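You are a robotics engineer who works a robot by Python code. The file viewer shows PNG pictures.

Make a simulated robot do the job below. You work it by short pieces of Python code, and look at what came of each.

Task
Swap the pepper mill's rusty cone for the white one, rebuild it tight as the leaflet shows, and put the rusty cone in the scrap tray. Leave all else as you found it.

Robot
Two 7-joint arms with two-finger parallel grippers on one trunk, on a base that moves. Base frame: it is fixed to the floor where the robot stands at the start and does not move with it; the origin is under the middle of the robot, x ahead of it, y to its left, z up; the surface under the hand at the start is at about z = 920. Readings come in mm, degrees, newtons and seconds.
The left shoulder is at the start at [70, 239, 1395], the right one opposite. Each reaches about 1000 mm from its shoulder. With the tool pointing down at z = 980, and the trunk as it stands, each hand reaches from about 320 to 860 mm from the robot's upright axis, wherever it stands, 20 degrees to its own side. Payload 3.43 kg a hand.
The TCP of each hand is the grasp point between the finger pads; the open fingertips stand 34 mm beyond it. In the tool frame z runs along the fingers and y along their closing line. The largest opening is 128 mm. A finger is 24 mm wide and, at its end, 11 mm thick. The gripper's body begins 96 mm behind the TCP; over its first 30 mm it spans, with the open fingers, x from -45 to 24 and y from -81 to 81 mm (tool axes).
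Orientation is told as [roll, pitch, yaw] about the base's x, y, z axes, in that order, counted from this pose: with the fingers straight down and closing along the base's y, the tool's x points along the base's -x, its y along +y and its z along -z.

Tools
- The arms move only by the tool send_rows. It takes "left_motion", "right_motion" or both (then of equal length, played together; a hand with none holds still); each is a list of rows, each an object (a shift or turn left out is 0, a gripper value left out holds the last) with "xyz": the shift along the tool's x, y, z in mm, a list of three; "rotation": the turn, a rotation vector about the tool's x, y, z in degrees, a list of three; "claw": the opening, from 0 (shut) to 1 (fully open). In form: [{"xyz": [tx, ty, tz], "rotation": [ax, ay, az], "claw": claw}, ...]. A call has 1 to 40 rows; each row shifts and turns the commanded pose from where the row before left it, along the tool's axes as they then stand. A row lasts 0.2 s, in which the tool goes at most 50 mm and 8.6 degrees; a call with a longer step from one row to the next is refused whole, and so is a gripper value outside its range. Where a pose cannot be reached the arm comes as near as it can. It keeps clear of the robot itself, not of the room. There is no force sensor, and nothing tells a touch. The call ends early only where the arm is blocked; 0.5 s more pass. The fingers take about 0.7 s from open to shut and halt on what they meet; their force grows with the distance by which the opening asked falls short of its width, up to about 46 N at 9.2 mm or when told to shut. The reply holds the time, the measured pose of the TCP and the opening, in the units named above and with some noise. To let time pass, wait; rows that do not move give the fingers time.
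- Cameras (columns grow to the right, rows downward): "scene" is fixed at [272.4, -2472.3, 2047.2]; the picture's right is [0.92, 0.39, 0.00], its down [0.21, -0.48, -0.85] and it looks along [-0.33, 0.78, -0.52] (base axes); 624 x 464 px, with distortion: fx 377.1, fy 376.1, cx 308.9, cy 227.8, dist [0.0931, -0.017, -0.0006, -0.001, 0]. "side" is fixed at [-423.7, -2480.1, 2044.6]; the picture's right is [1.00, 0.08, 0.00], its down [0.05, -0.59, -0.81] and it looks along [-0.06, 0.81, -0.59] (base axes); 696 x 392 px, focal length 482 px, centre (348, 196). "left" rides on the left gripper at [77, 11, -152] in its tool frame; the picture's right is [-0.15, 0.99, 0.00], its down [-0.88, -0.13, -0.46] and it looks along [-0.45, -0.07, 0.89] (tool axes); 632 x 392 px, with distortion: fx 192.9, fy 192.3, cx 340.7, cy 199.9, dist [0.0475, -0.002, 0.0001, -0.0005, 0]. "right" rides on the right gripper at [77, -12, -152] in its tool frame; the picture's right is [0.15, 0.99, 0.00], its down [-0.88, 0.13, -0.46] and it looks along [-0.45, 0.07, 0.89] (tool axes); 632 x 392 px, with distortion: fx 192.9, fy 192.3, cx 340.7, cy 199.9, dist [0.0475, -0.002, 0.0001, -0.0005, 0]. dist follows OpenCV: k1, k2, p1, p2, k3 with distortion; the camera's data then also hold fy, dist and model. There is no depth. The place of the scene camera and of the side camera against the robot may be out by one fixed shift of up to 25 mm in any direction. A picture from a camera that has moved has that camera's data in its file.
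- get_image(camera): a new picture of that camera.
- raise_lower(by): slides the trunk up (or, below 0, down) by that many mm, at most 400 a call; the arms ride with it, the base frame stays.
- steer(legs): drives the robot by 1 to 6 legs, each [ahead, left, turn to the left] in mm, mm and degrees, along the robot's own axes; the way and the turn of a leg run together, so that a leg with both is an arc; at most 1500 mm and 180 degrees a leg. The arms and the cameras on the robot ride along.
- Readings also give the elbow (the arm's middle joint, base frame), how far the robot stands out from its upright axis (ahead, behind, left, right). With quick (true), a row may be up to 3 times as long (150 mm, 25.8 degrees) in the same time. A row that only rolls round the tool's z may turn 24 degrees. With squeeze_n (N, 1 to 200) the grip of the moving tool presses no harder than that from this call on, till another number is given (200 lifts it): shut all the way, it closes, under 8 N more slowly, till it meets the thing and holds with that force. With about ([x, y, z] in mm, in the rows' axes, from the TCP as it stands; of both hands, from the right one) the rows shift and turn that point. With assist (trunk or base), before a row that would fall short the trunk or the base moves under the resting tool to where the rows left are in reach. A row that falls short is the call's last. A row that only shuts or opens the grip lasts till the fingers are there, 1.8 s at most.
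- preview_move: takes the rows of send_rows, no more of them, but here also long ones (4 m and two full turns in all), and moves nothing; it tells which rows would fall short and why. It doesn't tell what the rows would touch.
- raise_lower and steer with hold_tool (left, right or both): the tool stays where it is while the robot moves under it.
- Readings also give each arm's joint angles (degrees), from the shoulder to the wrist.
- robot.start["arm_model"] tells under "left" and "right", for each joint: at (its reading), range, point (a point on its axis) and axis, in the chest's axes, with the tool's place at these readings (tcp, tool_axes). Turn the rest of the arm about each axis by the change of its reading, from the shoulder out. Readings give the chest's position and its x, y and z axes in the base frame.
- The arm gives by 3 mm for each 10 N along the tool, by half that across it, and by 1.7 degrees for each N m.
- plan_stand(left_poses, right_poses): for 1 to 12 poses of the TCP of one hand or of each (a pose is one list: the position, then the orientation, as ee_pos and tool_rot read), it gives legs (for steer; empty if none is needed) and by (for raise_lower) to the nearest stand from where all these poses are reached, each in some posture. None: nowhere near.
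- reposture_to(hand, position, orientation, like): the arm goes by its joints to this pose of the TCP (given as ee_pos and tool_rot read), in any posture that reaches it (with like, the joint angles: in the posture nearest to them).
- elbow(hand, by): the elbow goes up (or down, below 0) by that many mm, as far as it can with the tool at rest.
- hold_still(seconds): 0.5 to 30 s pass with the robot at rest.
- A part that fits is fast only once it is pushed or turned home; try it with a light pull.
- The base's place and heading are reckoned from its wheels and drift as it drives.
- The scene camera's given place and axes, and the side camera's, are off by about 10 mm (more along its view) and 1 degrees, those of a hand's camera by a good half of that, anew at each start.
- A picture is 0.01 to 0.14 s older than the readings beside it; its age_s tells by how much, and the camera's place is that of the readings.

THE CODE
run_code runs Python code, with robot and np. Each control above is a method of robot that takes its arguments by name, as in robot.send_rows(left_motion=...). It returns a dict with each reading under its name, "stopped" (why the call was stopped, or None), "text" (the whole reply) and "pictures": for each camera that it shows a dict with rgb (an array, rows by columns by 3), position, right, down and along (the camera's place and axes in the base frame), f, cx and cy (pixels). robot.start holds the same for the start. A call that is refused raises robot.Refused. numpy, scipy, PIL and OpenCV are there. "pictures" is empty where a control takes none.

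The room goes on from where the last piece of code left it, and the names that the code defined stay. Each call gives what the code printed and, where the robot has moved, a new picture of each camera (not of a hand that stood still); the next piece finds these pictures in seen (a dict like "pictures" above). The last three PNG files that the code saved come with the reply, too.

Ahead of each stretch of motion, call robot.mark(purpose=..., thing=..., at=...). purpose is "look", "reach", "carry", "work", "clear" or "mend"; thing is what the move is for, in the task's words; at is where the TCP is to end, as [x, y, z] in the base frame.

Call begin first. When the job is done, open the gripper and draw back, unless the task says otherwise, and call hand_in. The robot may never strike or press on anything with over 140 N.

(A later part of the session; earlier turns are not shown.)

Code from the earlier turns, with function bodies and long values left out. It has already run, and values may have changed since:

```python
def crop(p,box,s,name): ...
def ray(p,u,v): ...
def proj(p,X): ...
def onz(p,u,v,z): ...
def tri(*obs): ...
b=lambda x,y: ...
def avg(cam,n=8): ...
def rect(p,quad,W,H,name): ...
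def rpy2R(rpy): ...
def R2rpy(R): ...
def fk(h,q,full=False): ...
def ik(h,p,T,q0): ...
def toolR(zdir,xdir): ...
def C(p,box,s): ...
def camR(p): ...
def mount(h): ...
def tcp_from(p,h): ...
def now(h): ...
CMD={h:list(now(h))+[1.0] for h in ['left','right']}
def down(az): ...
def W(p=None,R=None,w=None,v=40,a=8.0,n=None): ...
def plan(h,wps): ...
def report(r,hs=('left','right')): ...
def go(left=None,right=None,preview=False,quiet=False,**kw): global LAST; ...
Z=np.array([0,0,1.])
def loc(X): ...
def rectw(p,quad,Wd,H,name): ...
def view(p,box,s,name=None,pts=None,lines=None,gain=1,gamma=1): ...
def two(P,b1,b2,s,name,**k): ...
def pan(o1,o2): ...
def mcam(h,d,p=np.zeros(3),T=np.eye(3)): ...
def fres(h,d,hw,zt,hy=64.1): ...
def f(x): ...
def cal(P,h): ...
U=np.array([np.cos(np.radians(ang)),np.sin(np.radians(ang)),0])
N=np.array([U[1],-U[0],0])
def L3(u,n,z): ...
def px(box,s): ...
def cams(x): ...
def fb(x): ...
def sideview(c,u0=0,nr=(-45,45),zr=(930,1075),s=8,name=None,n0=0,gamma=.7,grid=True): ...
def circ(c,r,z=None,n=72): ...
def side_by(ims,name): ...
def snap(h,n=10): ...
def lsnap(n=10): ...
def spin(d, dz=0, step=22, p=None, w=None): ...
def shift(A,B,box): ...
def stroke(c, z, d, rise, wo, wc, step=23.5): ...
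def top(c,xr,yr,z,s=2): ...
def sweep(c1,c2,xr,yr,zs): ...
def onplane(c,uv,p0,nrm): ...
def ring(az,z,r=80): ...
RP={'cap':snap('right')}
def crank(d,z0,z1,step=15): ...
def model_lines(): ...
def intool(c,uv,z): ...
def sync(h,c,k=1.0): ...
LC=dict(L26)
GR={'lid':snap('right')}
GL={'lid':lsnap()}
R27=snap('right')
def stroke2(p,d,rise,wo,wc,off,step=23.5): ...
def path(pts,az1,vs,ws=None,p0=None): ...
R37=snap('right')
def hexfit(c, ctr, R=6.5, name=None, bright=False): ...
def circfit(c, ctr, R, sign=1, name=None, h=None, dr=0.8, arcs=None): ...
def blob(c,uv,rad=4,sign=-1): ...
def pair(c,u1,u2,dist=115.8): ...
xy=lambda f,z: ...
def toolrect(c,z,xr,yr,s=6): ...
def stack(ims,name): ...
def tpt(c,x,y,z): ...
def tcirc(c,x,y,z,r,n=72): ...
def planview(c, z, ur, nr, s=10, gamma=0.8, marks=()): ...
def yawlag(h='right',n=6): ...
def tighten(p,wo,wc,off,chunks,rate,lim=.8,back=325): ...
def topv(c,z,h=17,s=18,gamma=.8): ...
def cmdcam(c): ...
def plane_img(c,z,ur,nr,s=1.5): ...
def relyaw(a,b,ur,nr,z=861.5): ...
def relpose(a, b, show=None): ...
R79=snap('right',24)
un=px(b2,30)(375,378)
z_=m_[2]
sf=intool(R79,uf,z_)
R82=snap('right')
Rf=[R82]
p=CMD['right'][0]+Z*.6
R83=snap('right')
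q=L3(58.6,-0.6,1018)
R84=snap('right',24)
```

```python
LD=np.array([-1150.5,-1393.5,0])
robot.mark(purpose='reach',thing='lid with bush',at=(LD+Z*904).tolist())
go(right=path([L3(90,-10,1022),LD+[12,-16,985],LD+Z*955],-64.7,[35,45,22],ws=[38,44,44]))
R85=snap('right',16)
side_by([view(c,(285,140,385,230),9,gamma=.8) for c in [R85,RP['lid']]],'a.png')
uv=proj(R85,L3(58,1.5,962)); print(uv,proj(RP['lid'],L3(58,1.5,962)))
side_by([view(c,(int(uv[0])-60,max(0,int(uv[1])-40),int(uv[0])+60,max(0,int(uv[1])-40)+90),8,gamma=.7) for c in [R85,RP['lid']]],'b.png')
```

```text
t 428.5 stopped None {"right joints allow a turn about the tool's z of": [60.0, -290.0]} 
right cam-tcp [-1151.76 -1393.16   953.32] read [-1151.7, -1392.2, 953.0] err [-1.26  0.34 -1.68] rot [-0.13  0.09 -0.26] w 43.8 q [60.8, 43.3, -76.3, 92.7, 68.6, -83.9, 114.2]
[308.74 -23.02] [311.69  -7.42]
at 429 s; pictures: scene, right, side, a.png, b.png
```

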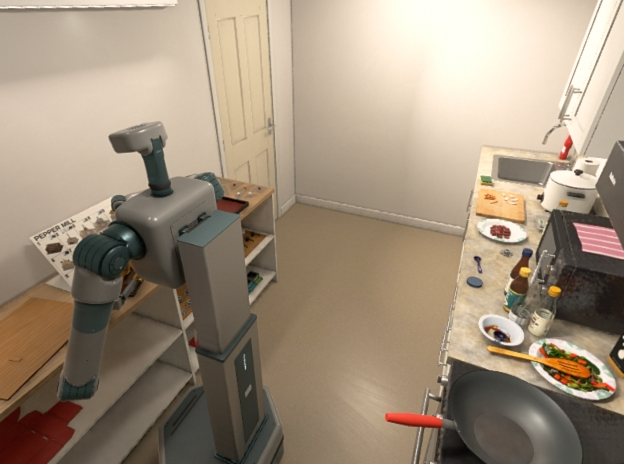

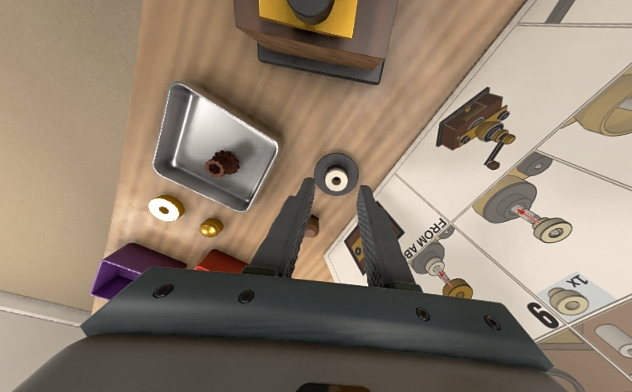

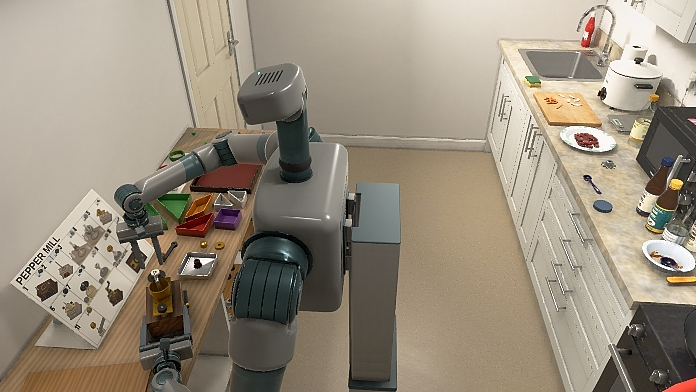

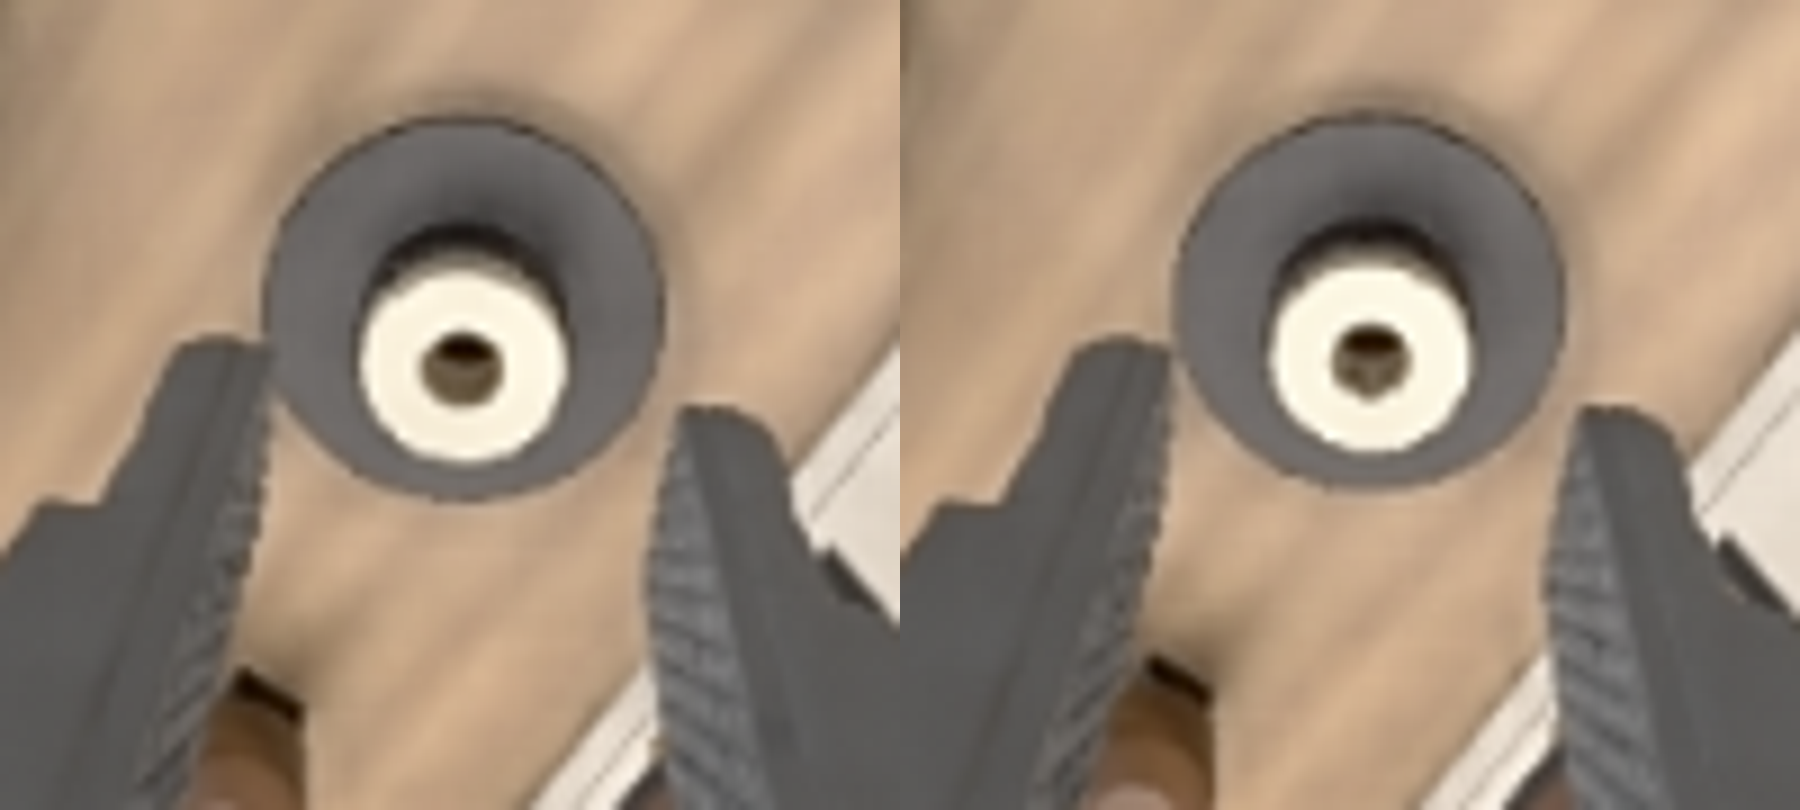

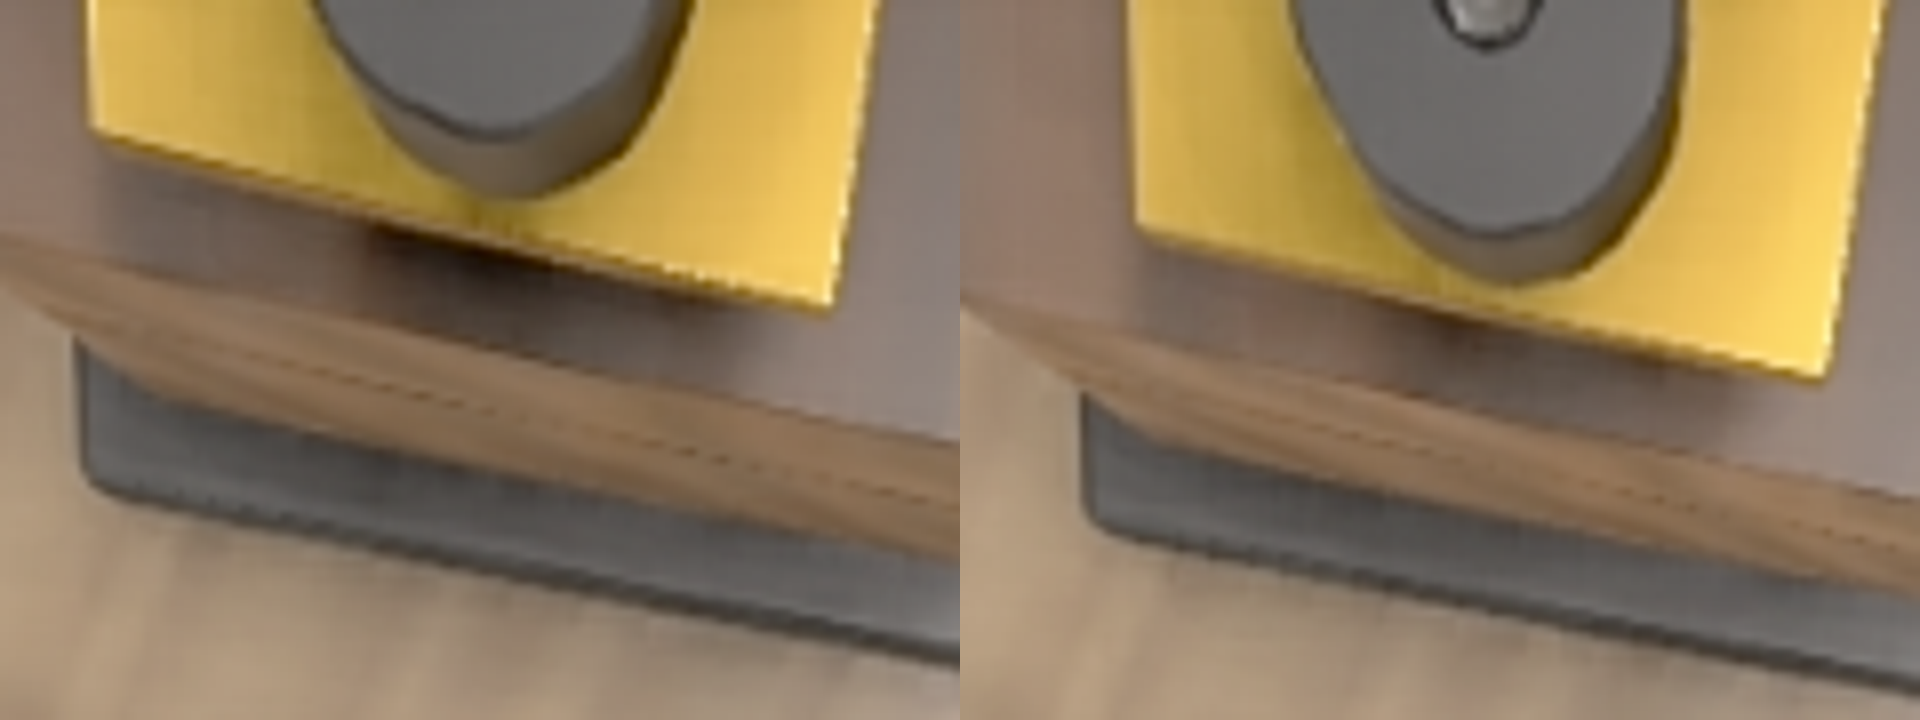

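```python
c=R85; X=onz(c,335.9,180.3,885.8); Xc,Rr,sc_=circfit(c,X,5.5,1,dr=.7); t_=c['T'].T@(Xc-c['tcp']); print(c['T'].T@(X-c['tcp']),t_,Rr)
g=GR['lid']; Xg=tpt(g,0,0,17); Xg,Rg,_=circfit(g,Xg,13.5,-1,dr=.7); print('orig grip',g['T'].T@(Xg-g['tcp']),Rg,g['w'])
p=CMD['right'][0]+CMD['right'][1]@np.array([t_[0],t_[1],t_[2]-18.0])
robot.mark(purpose='reach',thing='lid with bush',at=p.tolist())
go(right=[W(p+Z*16,v=18),W(p,v=8,w=40),W(w=12)])
R86=snap('right')
side_by([view(c,(300,155,375,230),12,lines=[tcirc(c,0,0,18,5.5),tcirc(c,0,0,18,13.5)],gamma=.8) for c in (R86,R27)],'a.png')
```

```text
[-1.68 -0.95 67.35] [-2.02 -0.9  67.35] 5.364069534498596
orig grip [-3.16 -0.6  17.  ] 13.435104932611349 29.1
t 430.2 stopped None {"right joints allow a turn about the tool's z of": [60.0, -290.0]} 
right cam-tcp [-1149.66 -1391.3    904.36] read [-1150.1, -1390.3, 903.7] err [ 0.89 -0.01 -1.29] rot [-0.1  -0.17 -0.35] w 28.9 q [57.0, 41.7, -77.0, 88.3, 66.0, -79.9, 112.2]
at 430 s; pictures: scene, right, side, a.png
```

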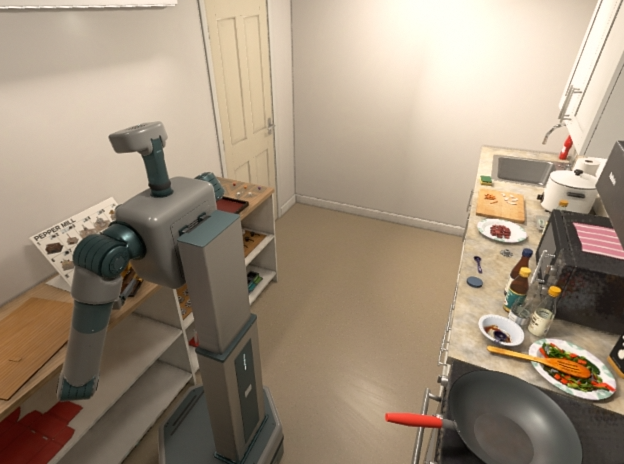

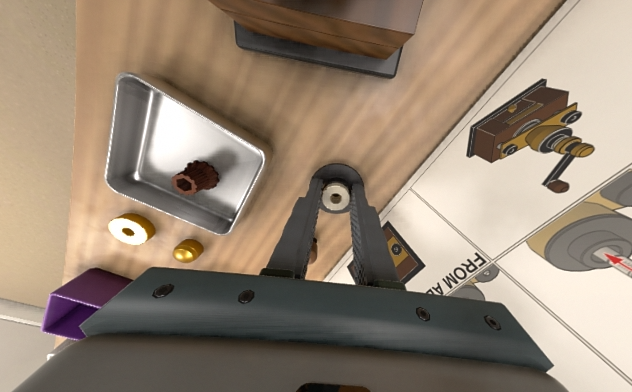

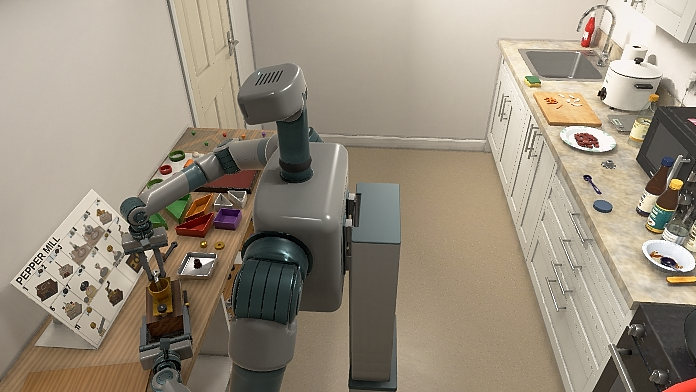

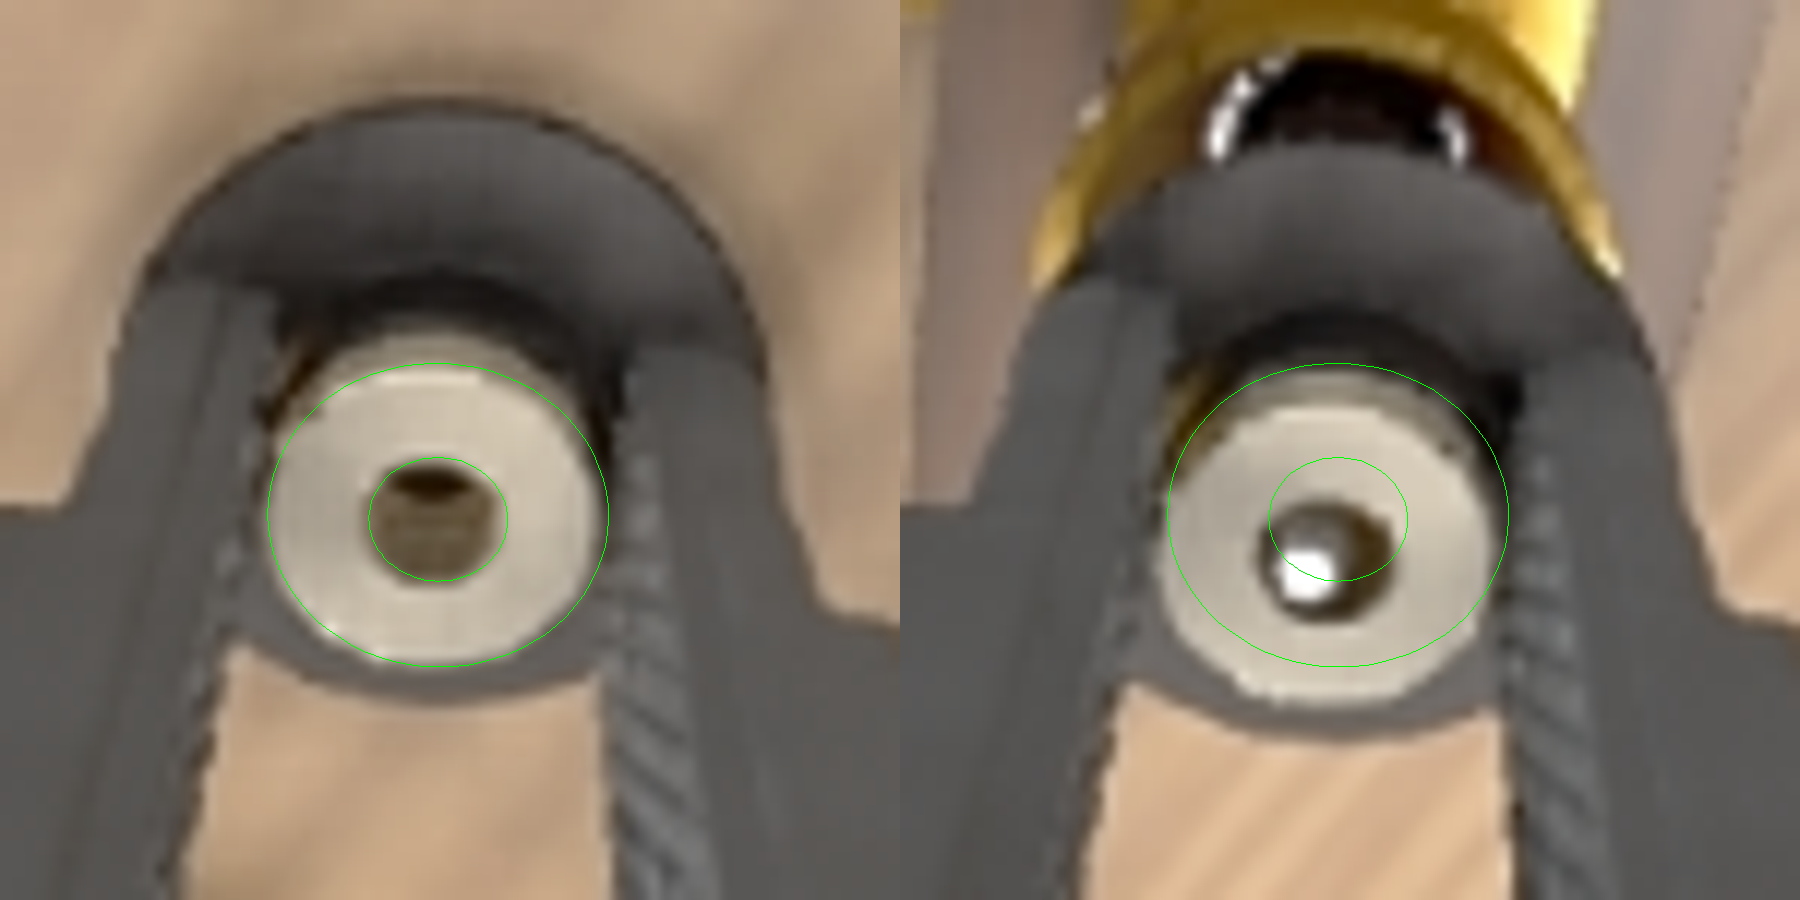

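```python
def studframe(c,un,uf):
    un,uf=[blob(c,x,3,1) for x in (un,uf)]
    m_,ang=pair(c,un,uf); a,b=[tpt(c,*intool(c,x,m_[2])) for x in (un,uf)]
    return (a+b)/2,np.degrees(np.arctan2(*(b-a)[[1,0]])),un,uf
f6=px((285,20),6)
m84,an84,_,_=studframe(R84,f6(390,213),f6(302,1010)); print(loc(m84),an84)
tip=blob(R84,f6(335,818),4,1); print(tip)
for dz in (83,84.5,86): print(dz,loc(onz(R84,*tip,m84[2]+dz))-loc(m84))
m79=(tpt(R79,*sf)+tpt(R79,*intool(R79,un,z_)))/2; tip79=blob(R79,px((200,120),8)(436,480),4,1)
for dz in (83,84.5,86): print('79',dz,loc(onz(R79,*tip79,m79[2]+dz))-loc(m79))
Xr,Rr,_=circfit(R84,m84+Z*28,25.5,1,dr=.6); print('rim',loc(Xr)-loc(m84),Rr)
L86=lsnap()
side_by([sideview(L86,0,(-35,35),(985,1060),12),view(R84,(322,130,360,168),24,gamma=.8)],'a.png')
```

```text
[  1.87   1.22 970.44] 114.87293088990812
[341.27 155.67]
83 [ 1.18  0.22 83.  ]
84.5 [ 0.8   0.27 84.5 ]
86 [ 0.42  0.31 86.  ]
79 83 [-0.37  2.94 83.  ]
79 84.5 [-0.03  2.09 84.5 ]
79 86 [ 0.32  1.23 86.  ]
rim [ 0.07  0.6  28.  ] 25.85197341620749
at 430 s; pictures: a.png
```

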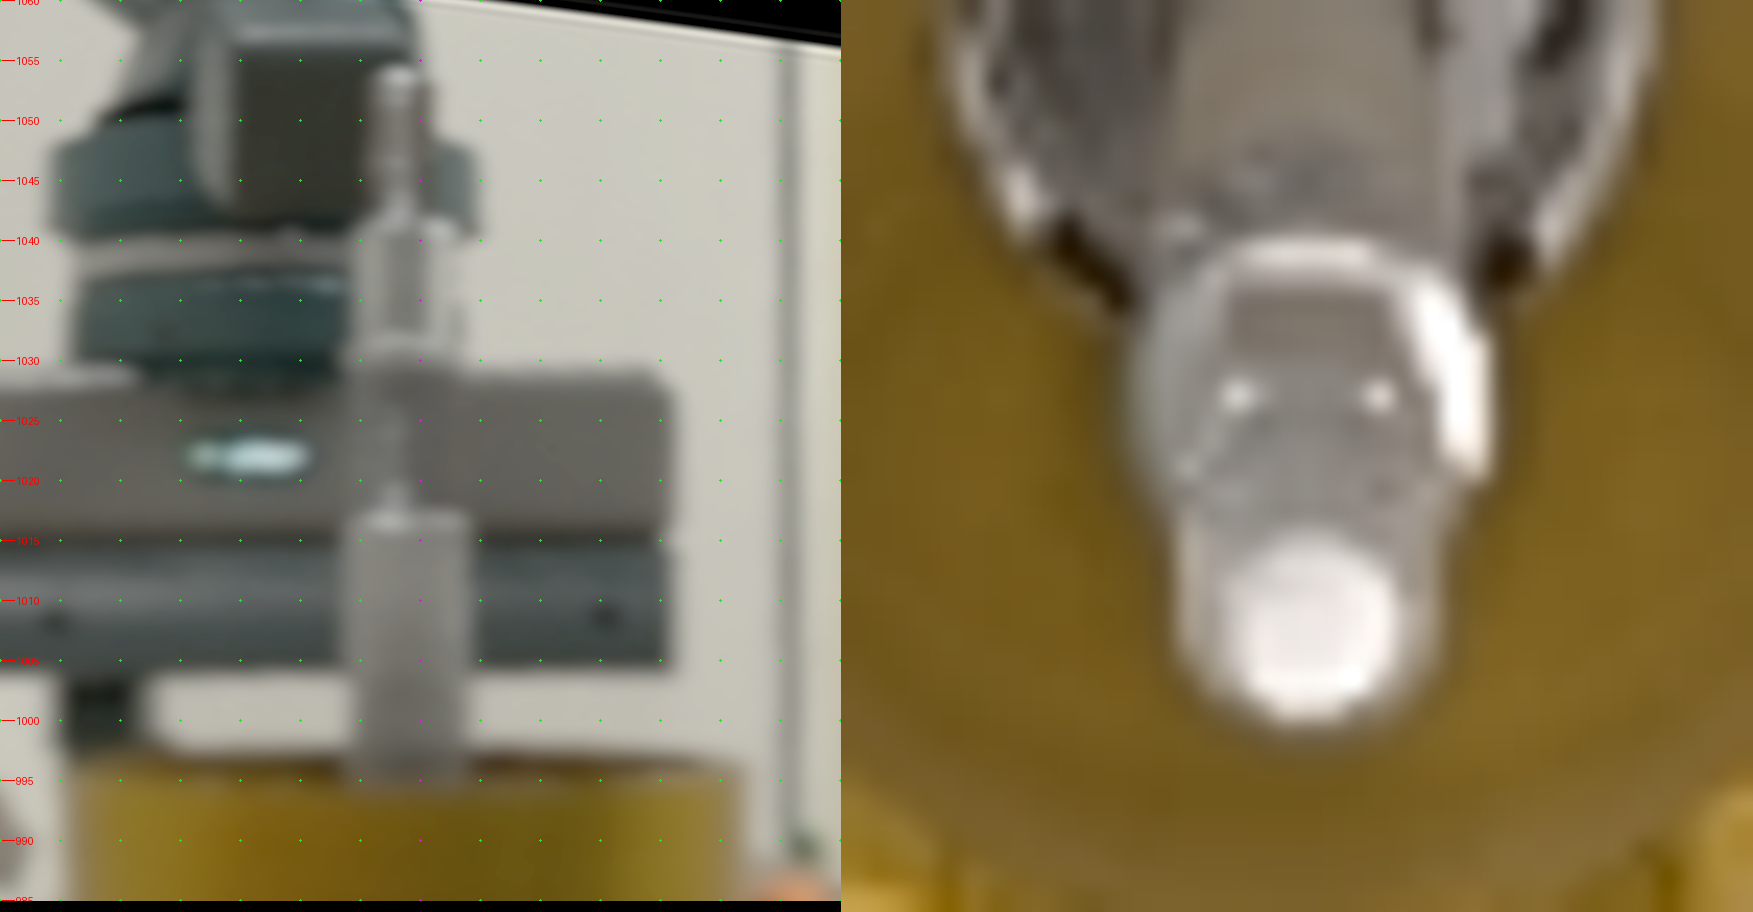

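```python
p0=CMD['right'][0].copy(); gl=L3(1.9,1.9,0)
robot.mark(purpose='carry',thing='lid with bush',at=(gl+Z*1036).tolist())
go(right=path([p0+Z*25,p0+[8,-12,105],L3(95,-22,1095),L3(30,-3,1118),gl+Z*1112,gl+Z*1103],25.3,[25,42,44,36,16,9]))
R87=snap('right',16); L87=lsnap()
side_by([sideview(L87,0,(-40,40),(1000,1070),12),view(R87,(275,130,400,230),8,gamma=.8,pts=[L3(59.7,1.2,970),L3(-56,1.2,970)])],'a.png')
```

```text
t 433.2 stopped None {"right joints allow a turn about the tool's z of": [110.0, -230.0]} 
right cam-tcp [-1043.2  -1548.41  1100.86] read [-1045.2, -1547.8, 1100.2] err [ 1.04 -0.14 -2.14] rot [-0.01 -0.13 -0.19] w 28.9 q [74.6, 33.9, -79.7, 118.3, 79.4, -97.3, 58.6]
at 433 s; pictures: scene, right, side, a.png
```

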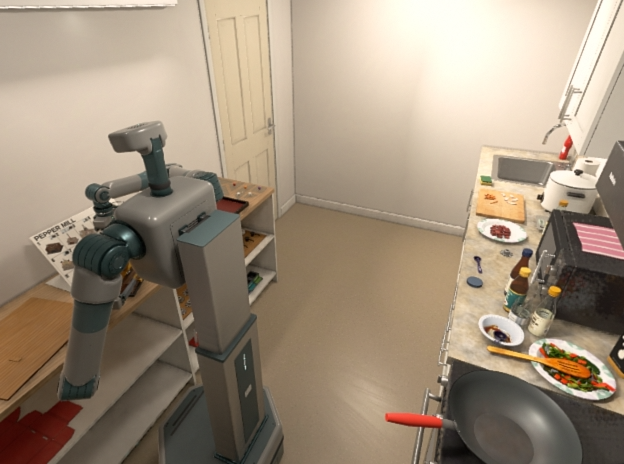

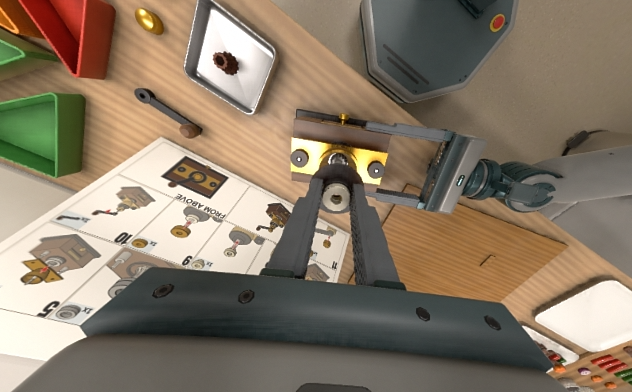

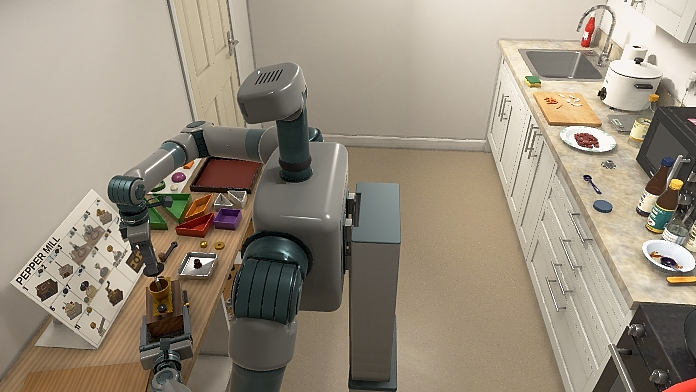

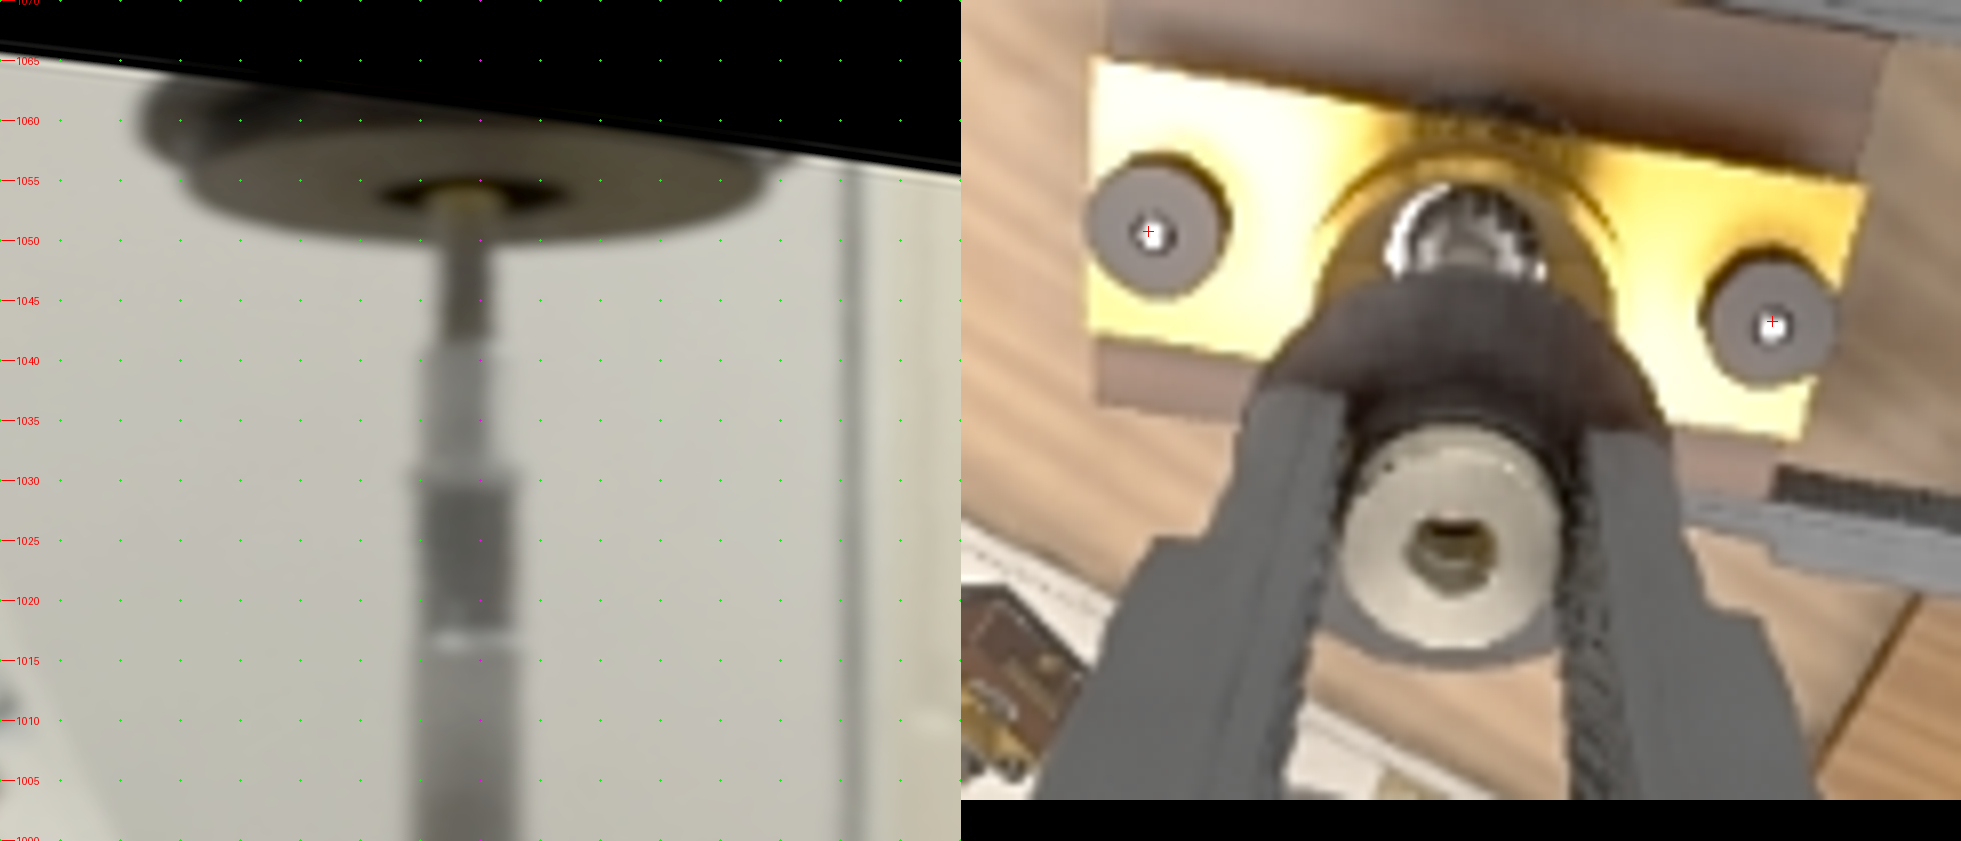

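```python
f8=px((275,130),8)
m87,an87,ua,ub=studframe(R87,f8(1772-961,327),f8(1152-961,235)); print(an87,ua,ub)
print('mid in tool',R87['T'].T@(m87-R87['tcp']),loc(m87),loc(R87['tcp']))
Xb,Rb_,_=circfit(R87,tpt(R87,-.3,-.5,18),13.2,-1,dr=.7); Xh,Rh,_=circfit(R87,tpt(R87,-.3,-.5,18),5.4,1,dr=.7)
print(R87['T'].T@(Xb-R87['tcp']),Rb_,R87['T'].T@(Xh-R87['tcp']),Rh,loc(Xh))
```

```text
114.89423866119039 [375.85 170.69] [298.38 159.  ]
mid in tool [ -2.7    0.52 132.19] [  1.37  -0.44 968.33] [   2.03    2.01 1100.53]
[-0.55  0.12 18.  ] 13.182154461142602 [-1.27 -0.05 18.  ] 5.294514037299049 [   2.06    0.78 1082.53]
at 433 s; pictures: none, as the robot has not moved
```

```python
gl=gl-U*.3-N*.8
robot.mark(purpose='carry',thing='lid with bush',at=(gl+Z*1037).tolist())
go(right=[W(gl+Z*1098,v=5),W(gl+Z*1080,v=7),W(gl+Z*1068,v=4)])
R88=snap('right'); L88=lsnap()
side_by([sideview(L88,0,(-40,40),(985,1060),12),view(R88,(300,155,375,230),12,lines=[tcirc(R88,-.6,0,18,5.5),tcirc(R88,-.6,0,18,13.3)],gamma=.8)],'a.png')
```

```text
t 435.2 stopped None {"right joints allow a turn about the tool's z of": [120.0, -230.0]} 
right cam-tcp [-1043.   -1549.09  1066.68] read [-1044.5, -1550.5, 1066.2] err [ 1.83 -0.21 -1.32] rot [ 0.03 -0.08 -0.04] w 28.9 q [72.5, 33.9, -82.4, 117.1, 76.0, -94.4, 57.6]
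at 435 s; pictures: scene, right, side, a.png
```

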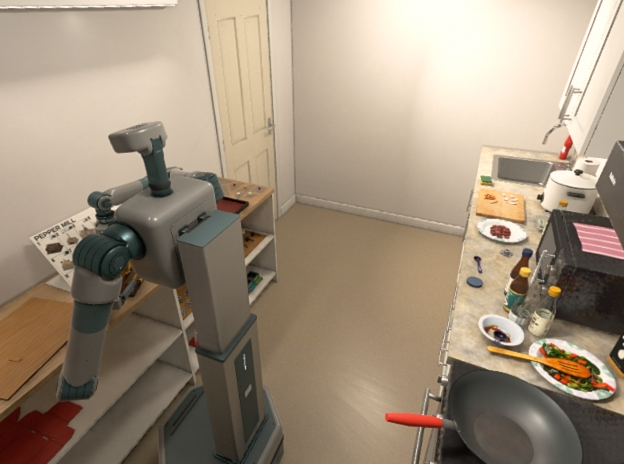

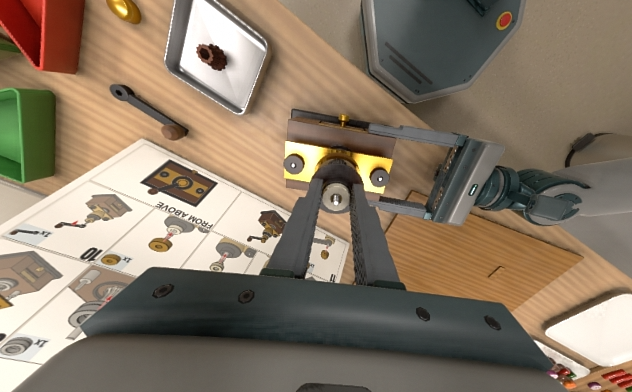

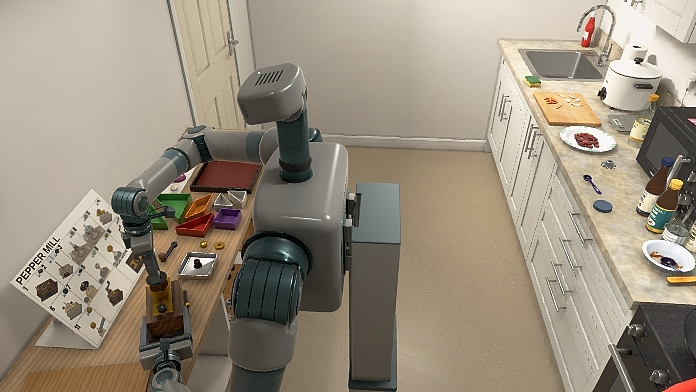

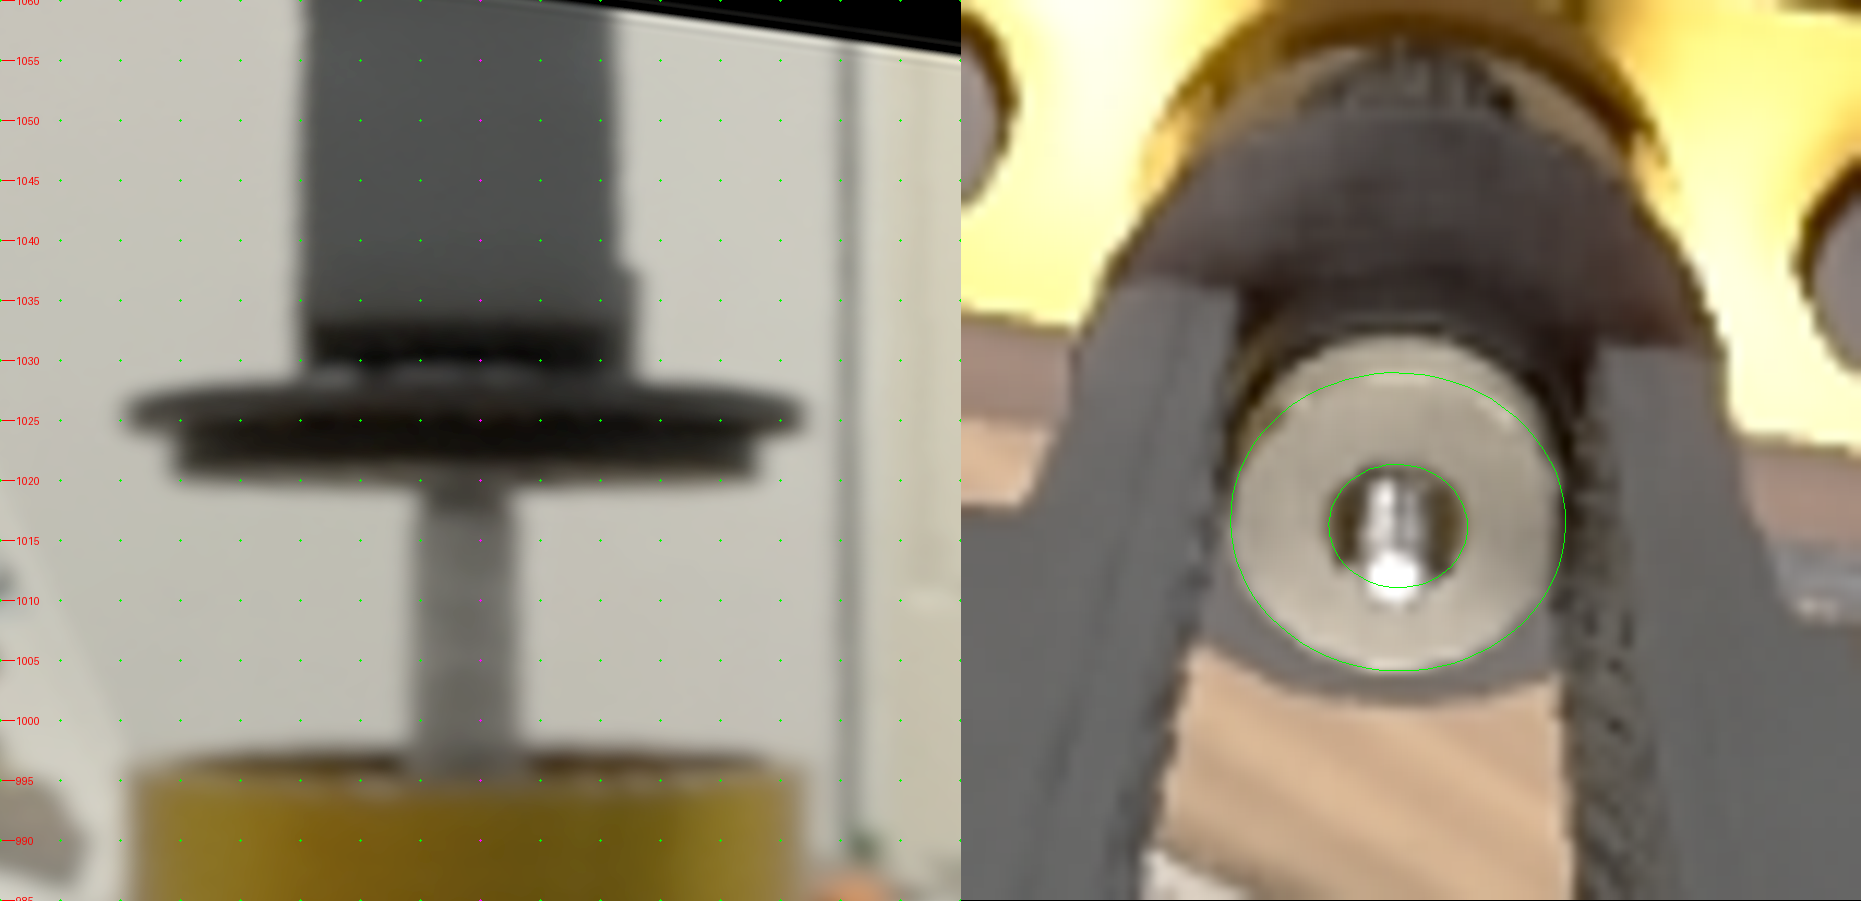

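```python
robot.mark(purpose='carry',thing='lid with bush',at=(gl+Z*1038).tolist())
go(right=[W(gl+Z*1056,v=6),W(gl+Z*1046,v=5),W(gl+Z*1037.3,v=3)])
R89=snap('right'); L89=lsnap()
side_by([sideview(L89,0,(-40,40),(975,1050),12),sideview(dict(LC,rgb=GL['lid']['rgb']),0,(-40,40),(975,1050),12)],'b.png')
view(R89,(300,155,375,245),12,'a.png',lines=[tcirc(R89,-.6,0,18,5.5),tcirc(R89,-.6,0,18,13.3)],gamma=.8)
```

```text
t 436.9 stopped None {"right joints allow a turn about the tool's z of": [120.0, -230.0]} 
right cam-tcp [-1043.75 -1550.03  1038.33] read [-1044.5, -1549.9, 1038.9] err [ 1.09 -1.15  1.03] rot [-0.03 -0.17 -0.14] w 28.9 q [70.1, 33.8, -83.7, 115.7, 73.1, -92.7, 56.6]
at 437 s; pictures: scene, right, side, b.png, a.png
```

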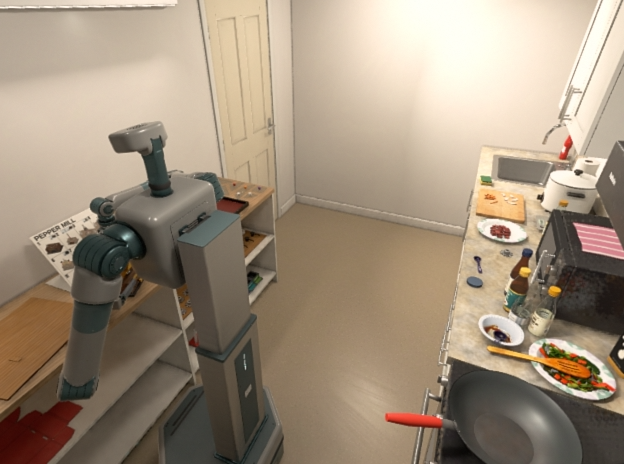

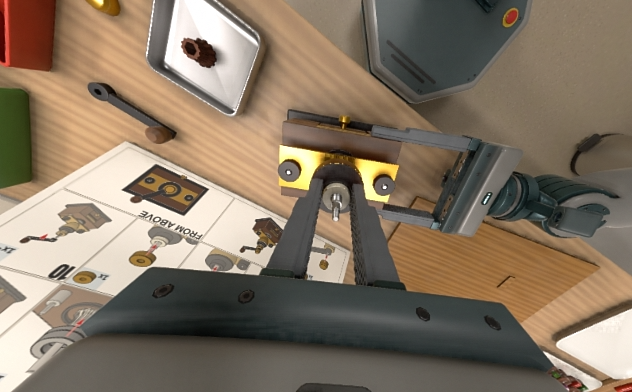

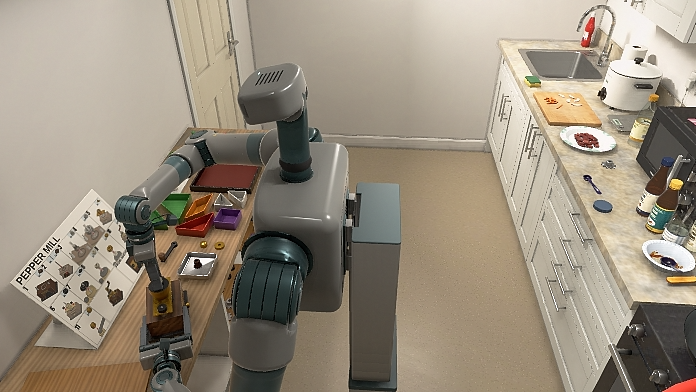

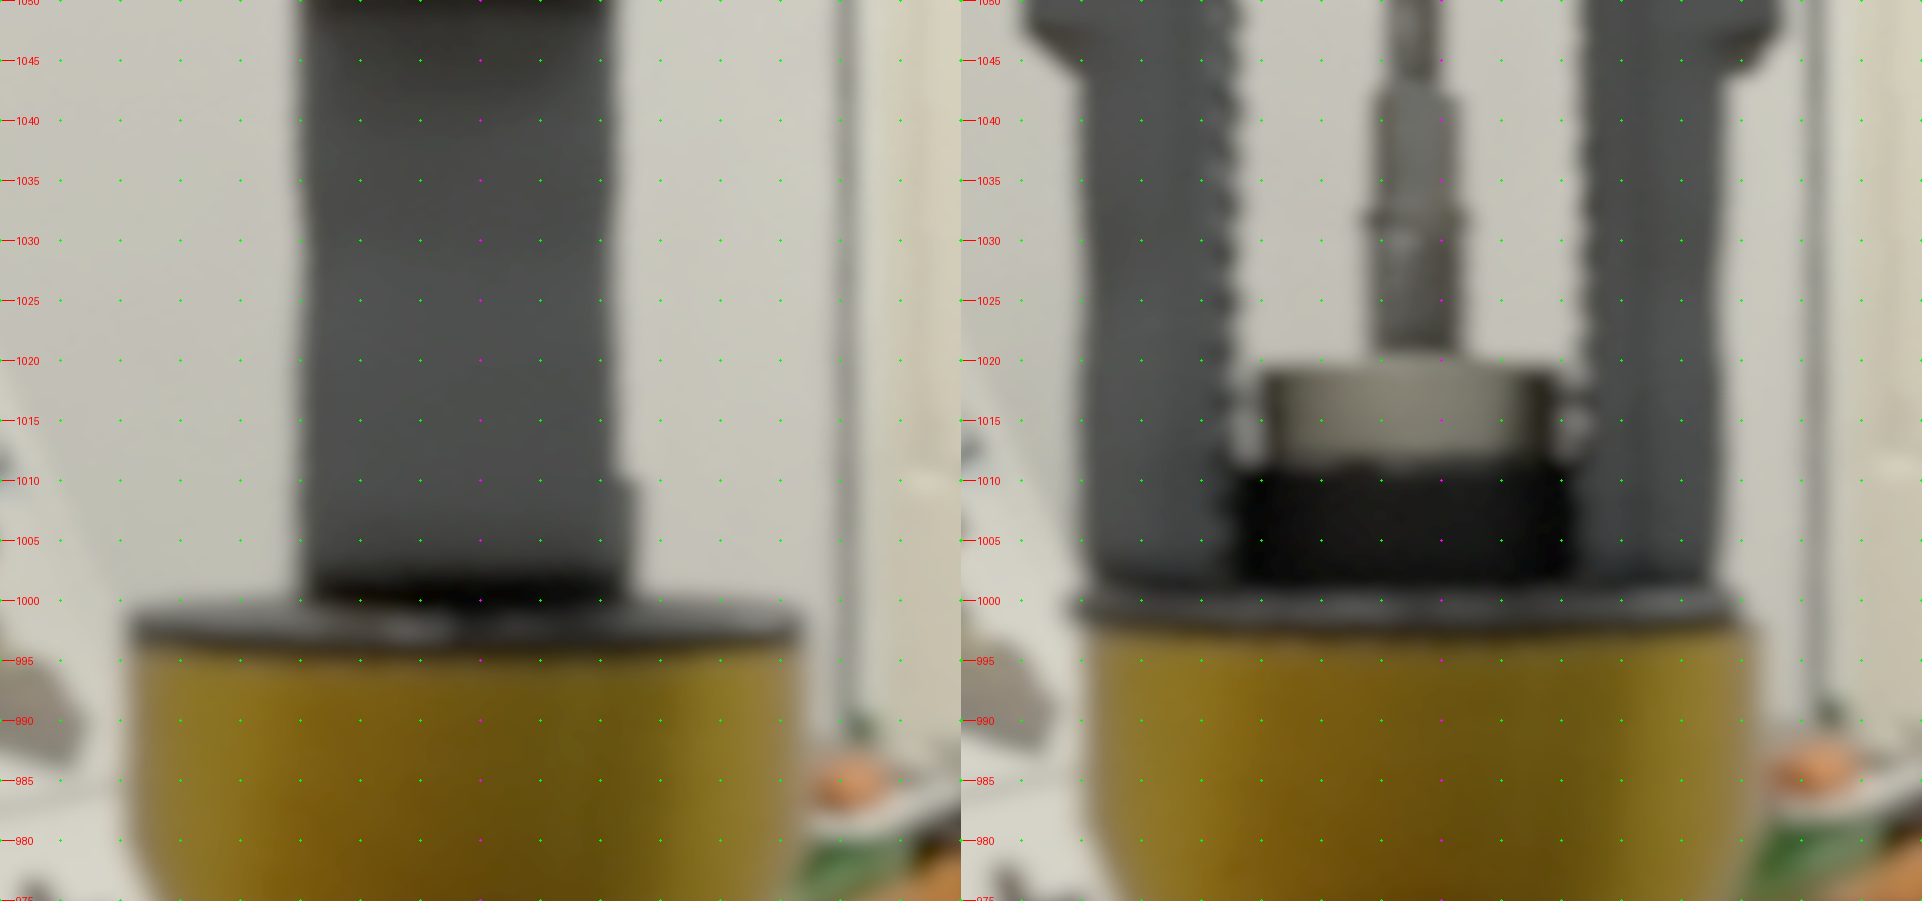

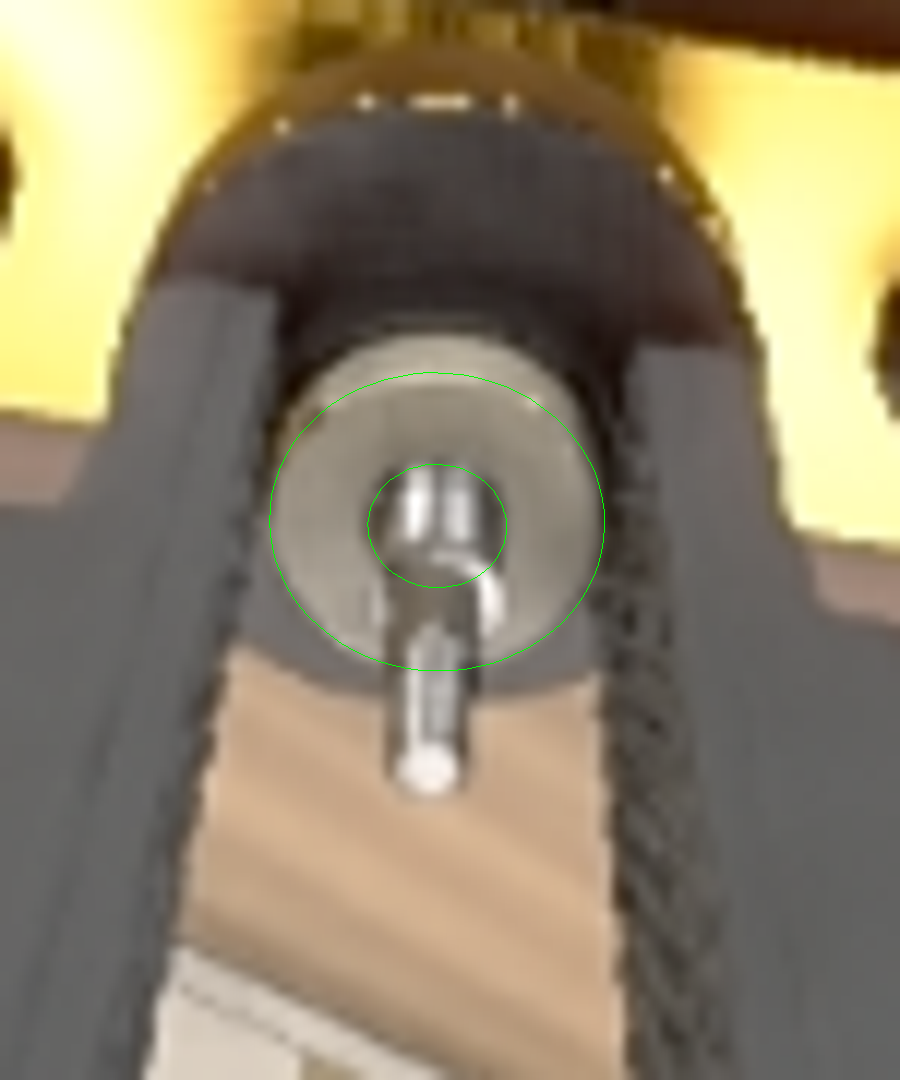

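```python
AD=np.array([-985.,-1225.,0]); p0=CMD['right'][0].copy()
robot.mark(purpose='reach',thing='adjusting nut',at=(AD+Z*898).tolist())
go(right=[W(w=44)]+path([p0+Z*58,p0+(AD-gl)*.14+Z*66,gl+(AD-gl)*.6+Z*1045,AD+Z*968,AD+Z*942],130,[29,47,42,40,13],ws=[46,48,48,48,48]))
R90=snap('right',16); L90=lsnap()
view(R90,(270,120,410,240),7,'a.png')
side_by([sideview(L90,0,(-40,40),(985,1060),12),sideview(dict(LC,rgb=GL['lid']['rgb']),0,(-40,40),(985,1060),12)],'b.png')
```

```text
t 440.7 stopped None {"right joints allow a turn about the tool's z of": [260.0, -90.0]} 
right cam-tcp [ -983.87 -1226.38   940.27] read [-985.2, -1225.9, 940.2] err [ 1.13 -1.38 -1.73] rot [ 0.12  0.03 -0.  ] w 48.2 q [61.8, 73.2, -92.8, 114.3, 68.8, -66.7, -83.1]
at 441 s; pictures: scene, right, side, a.png, b.png
```

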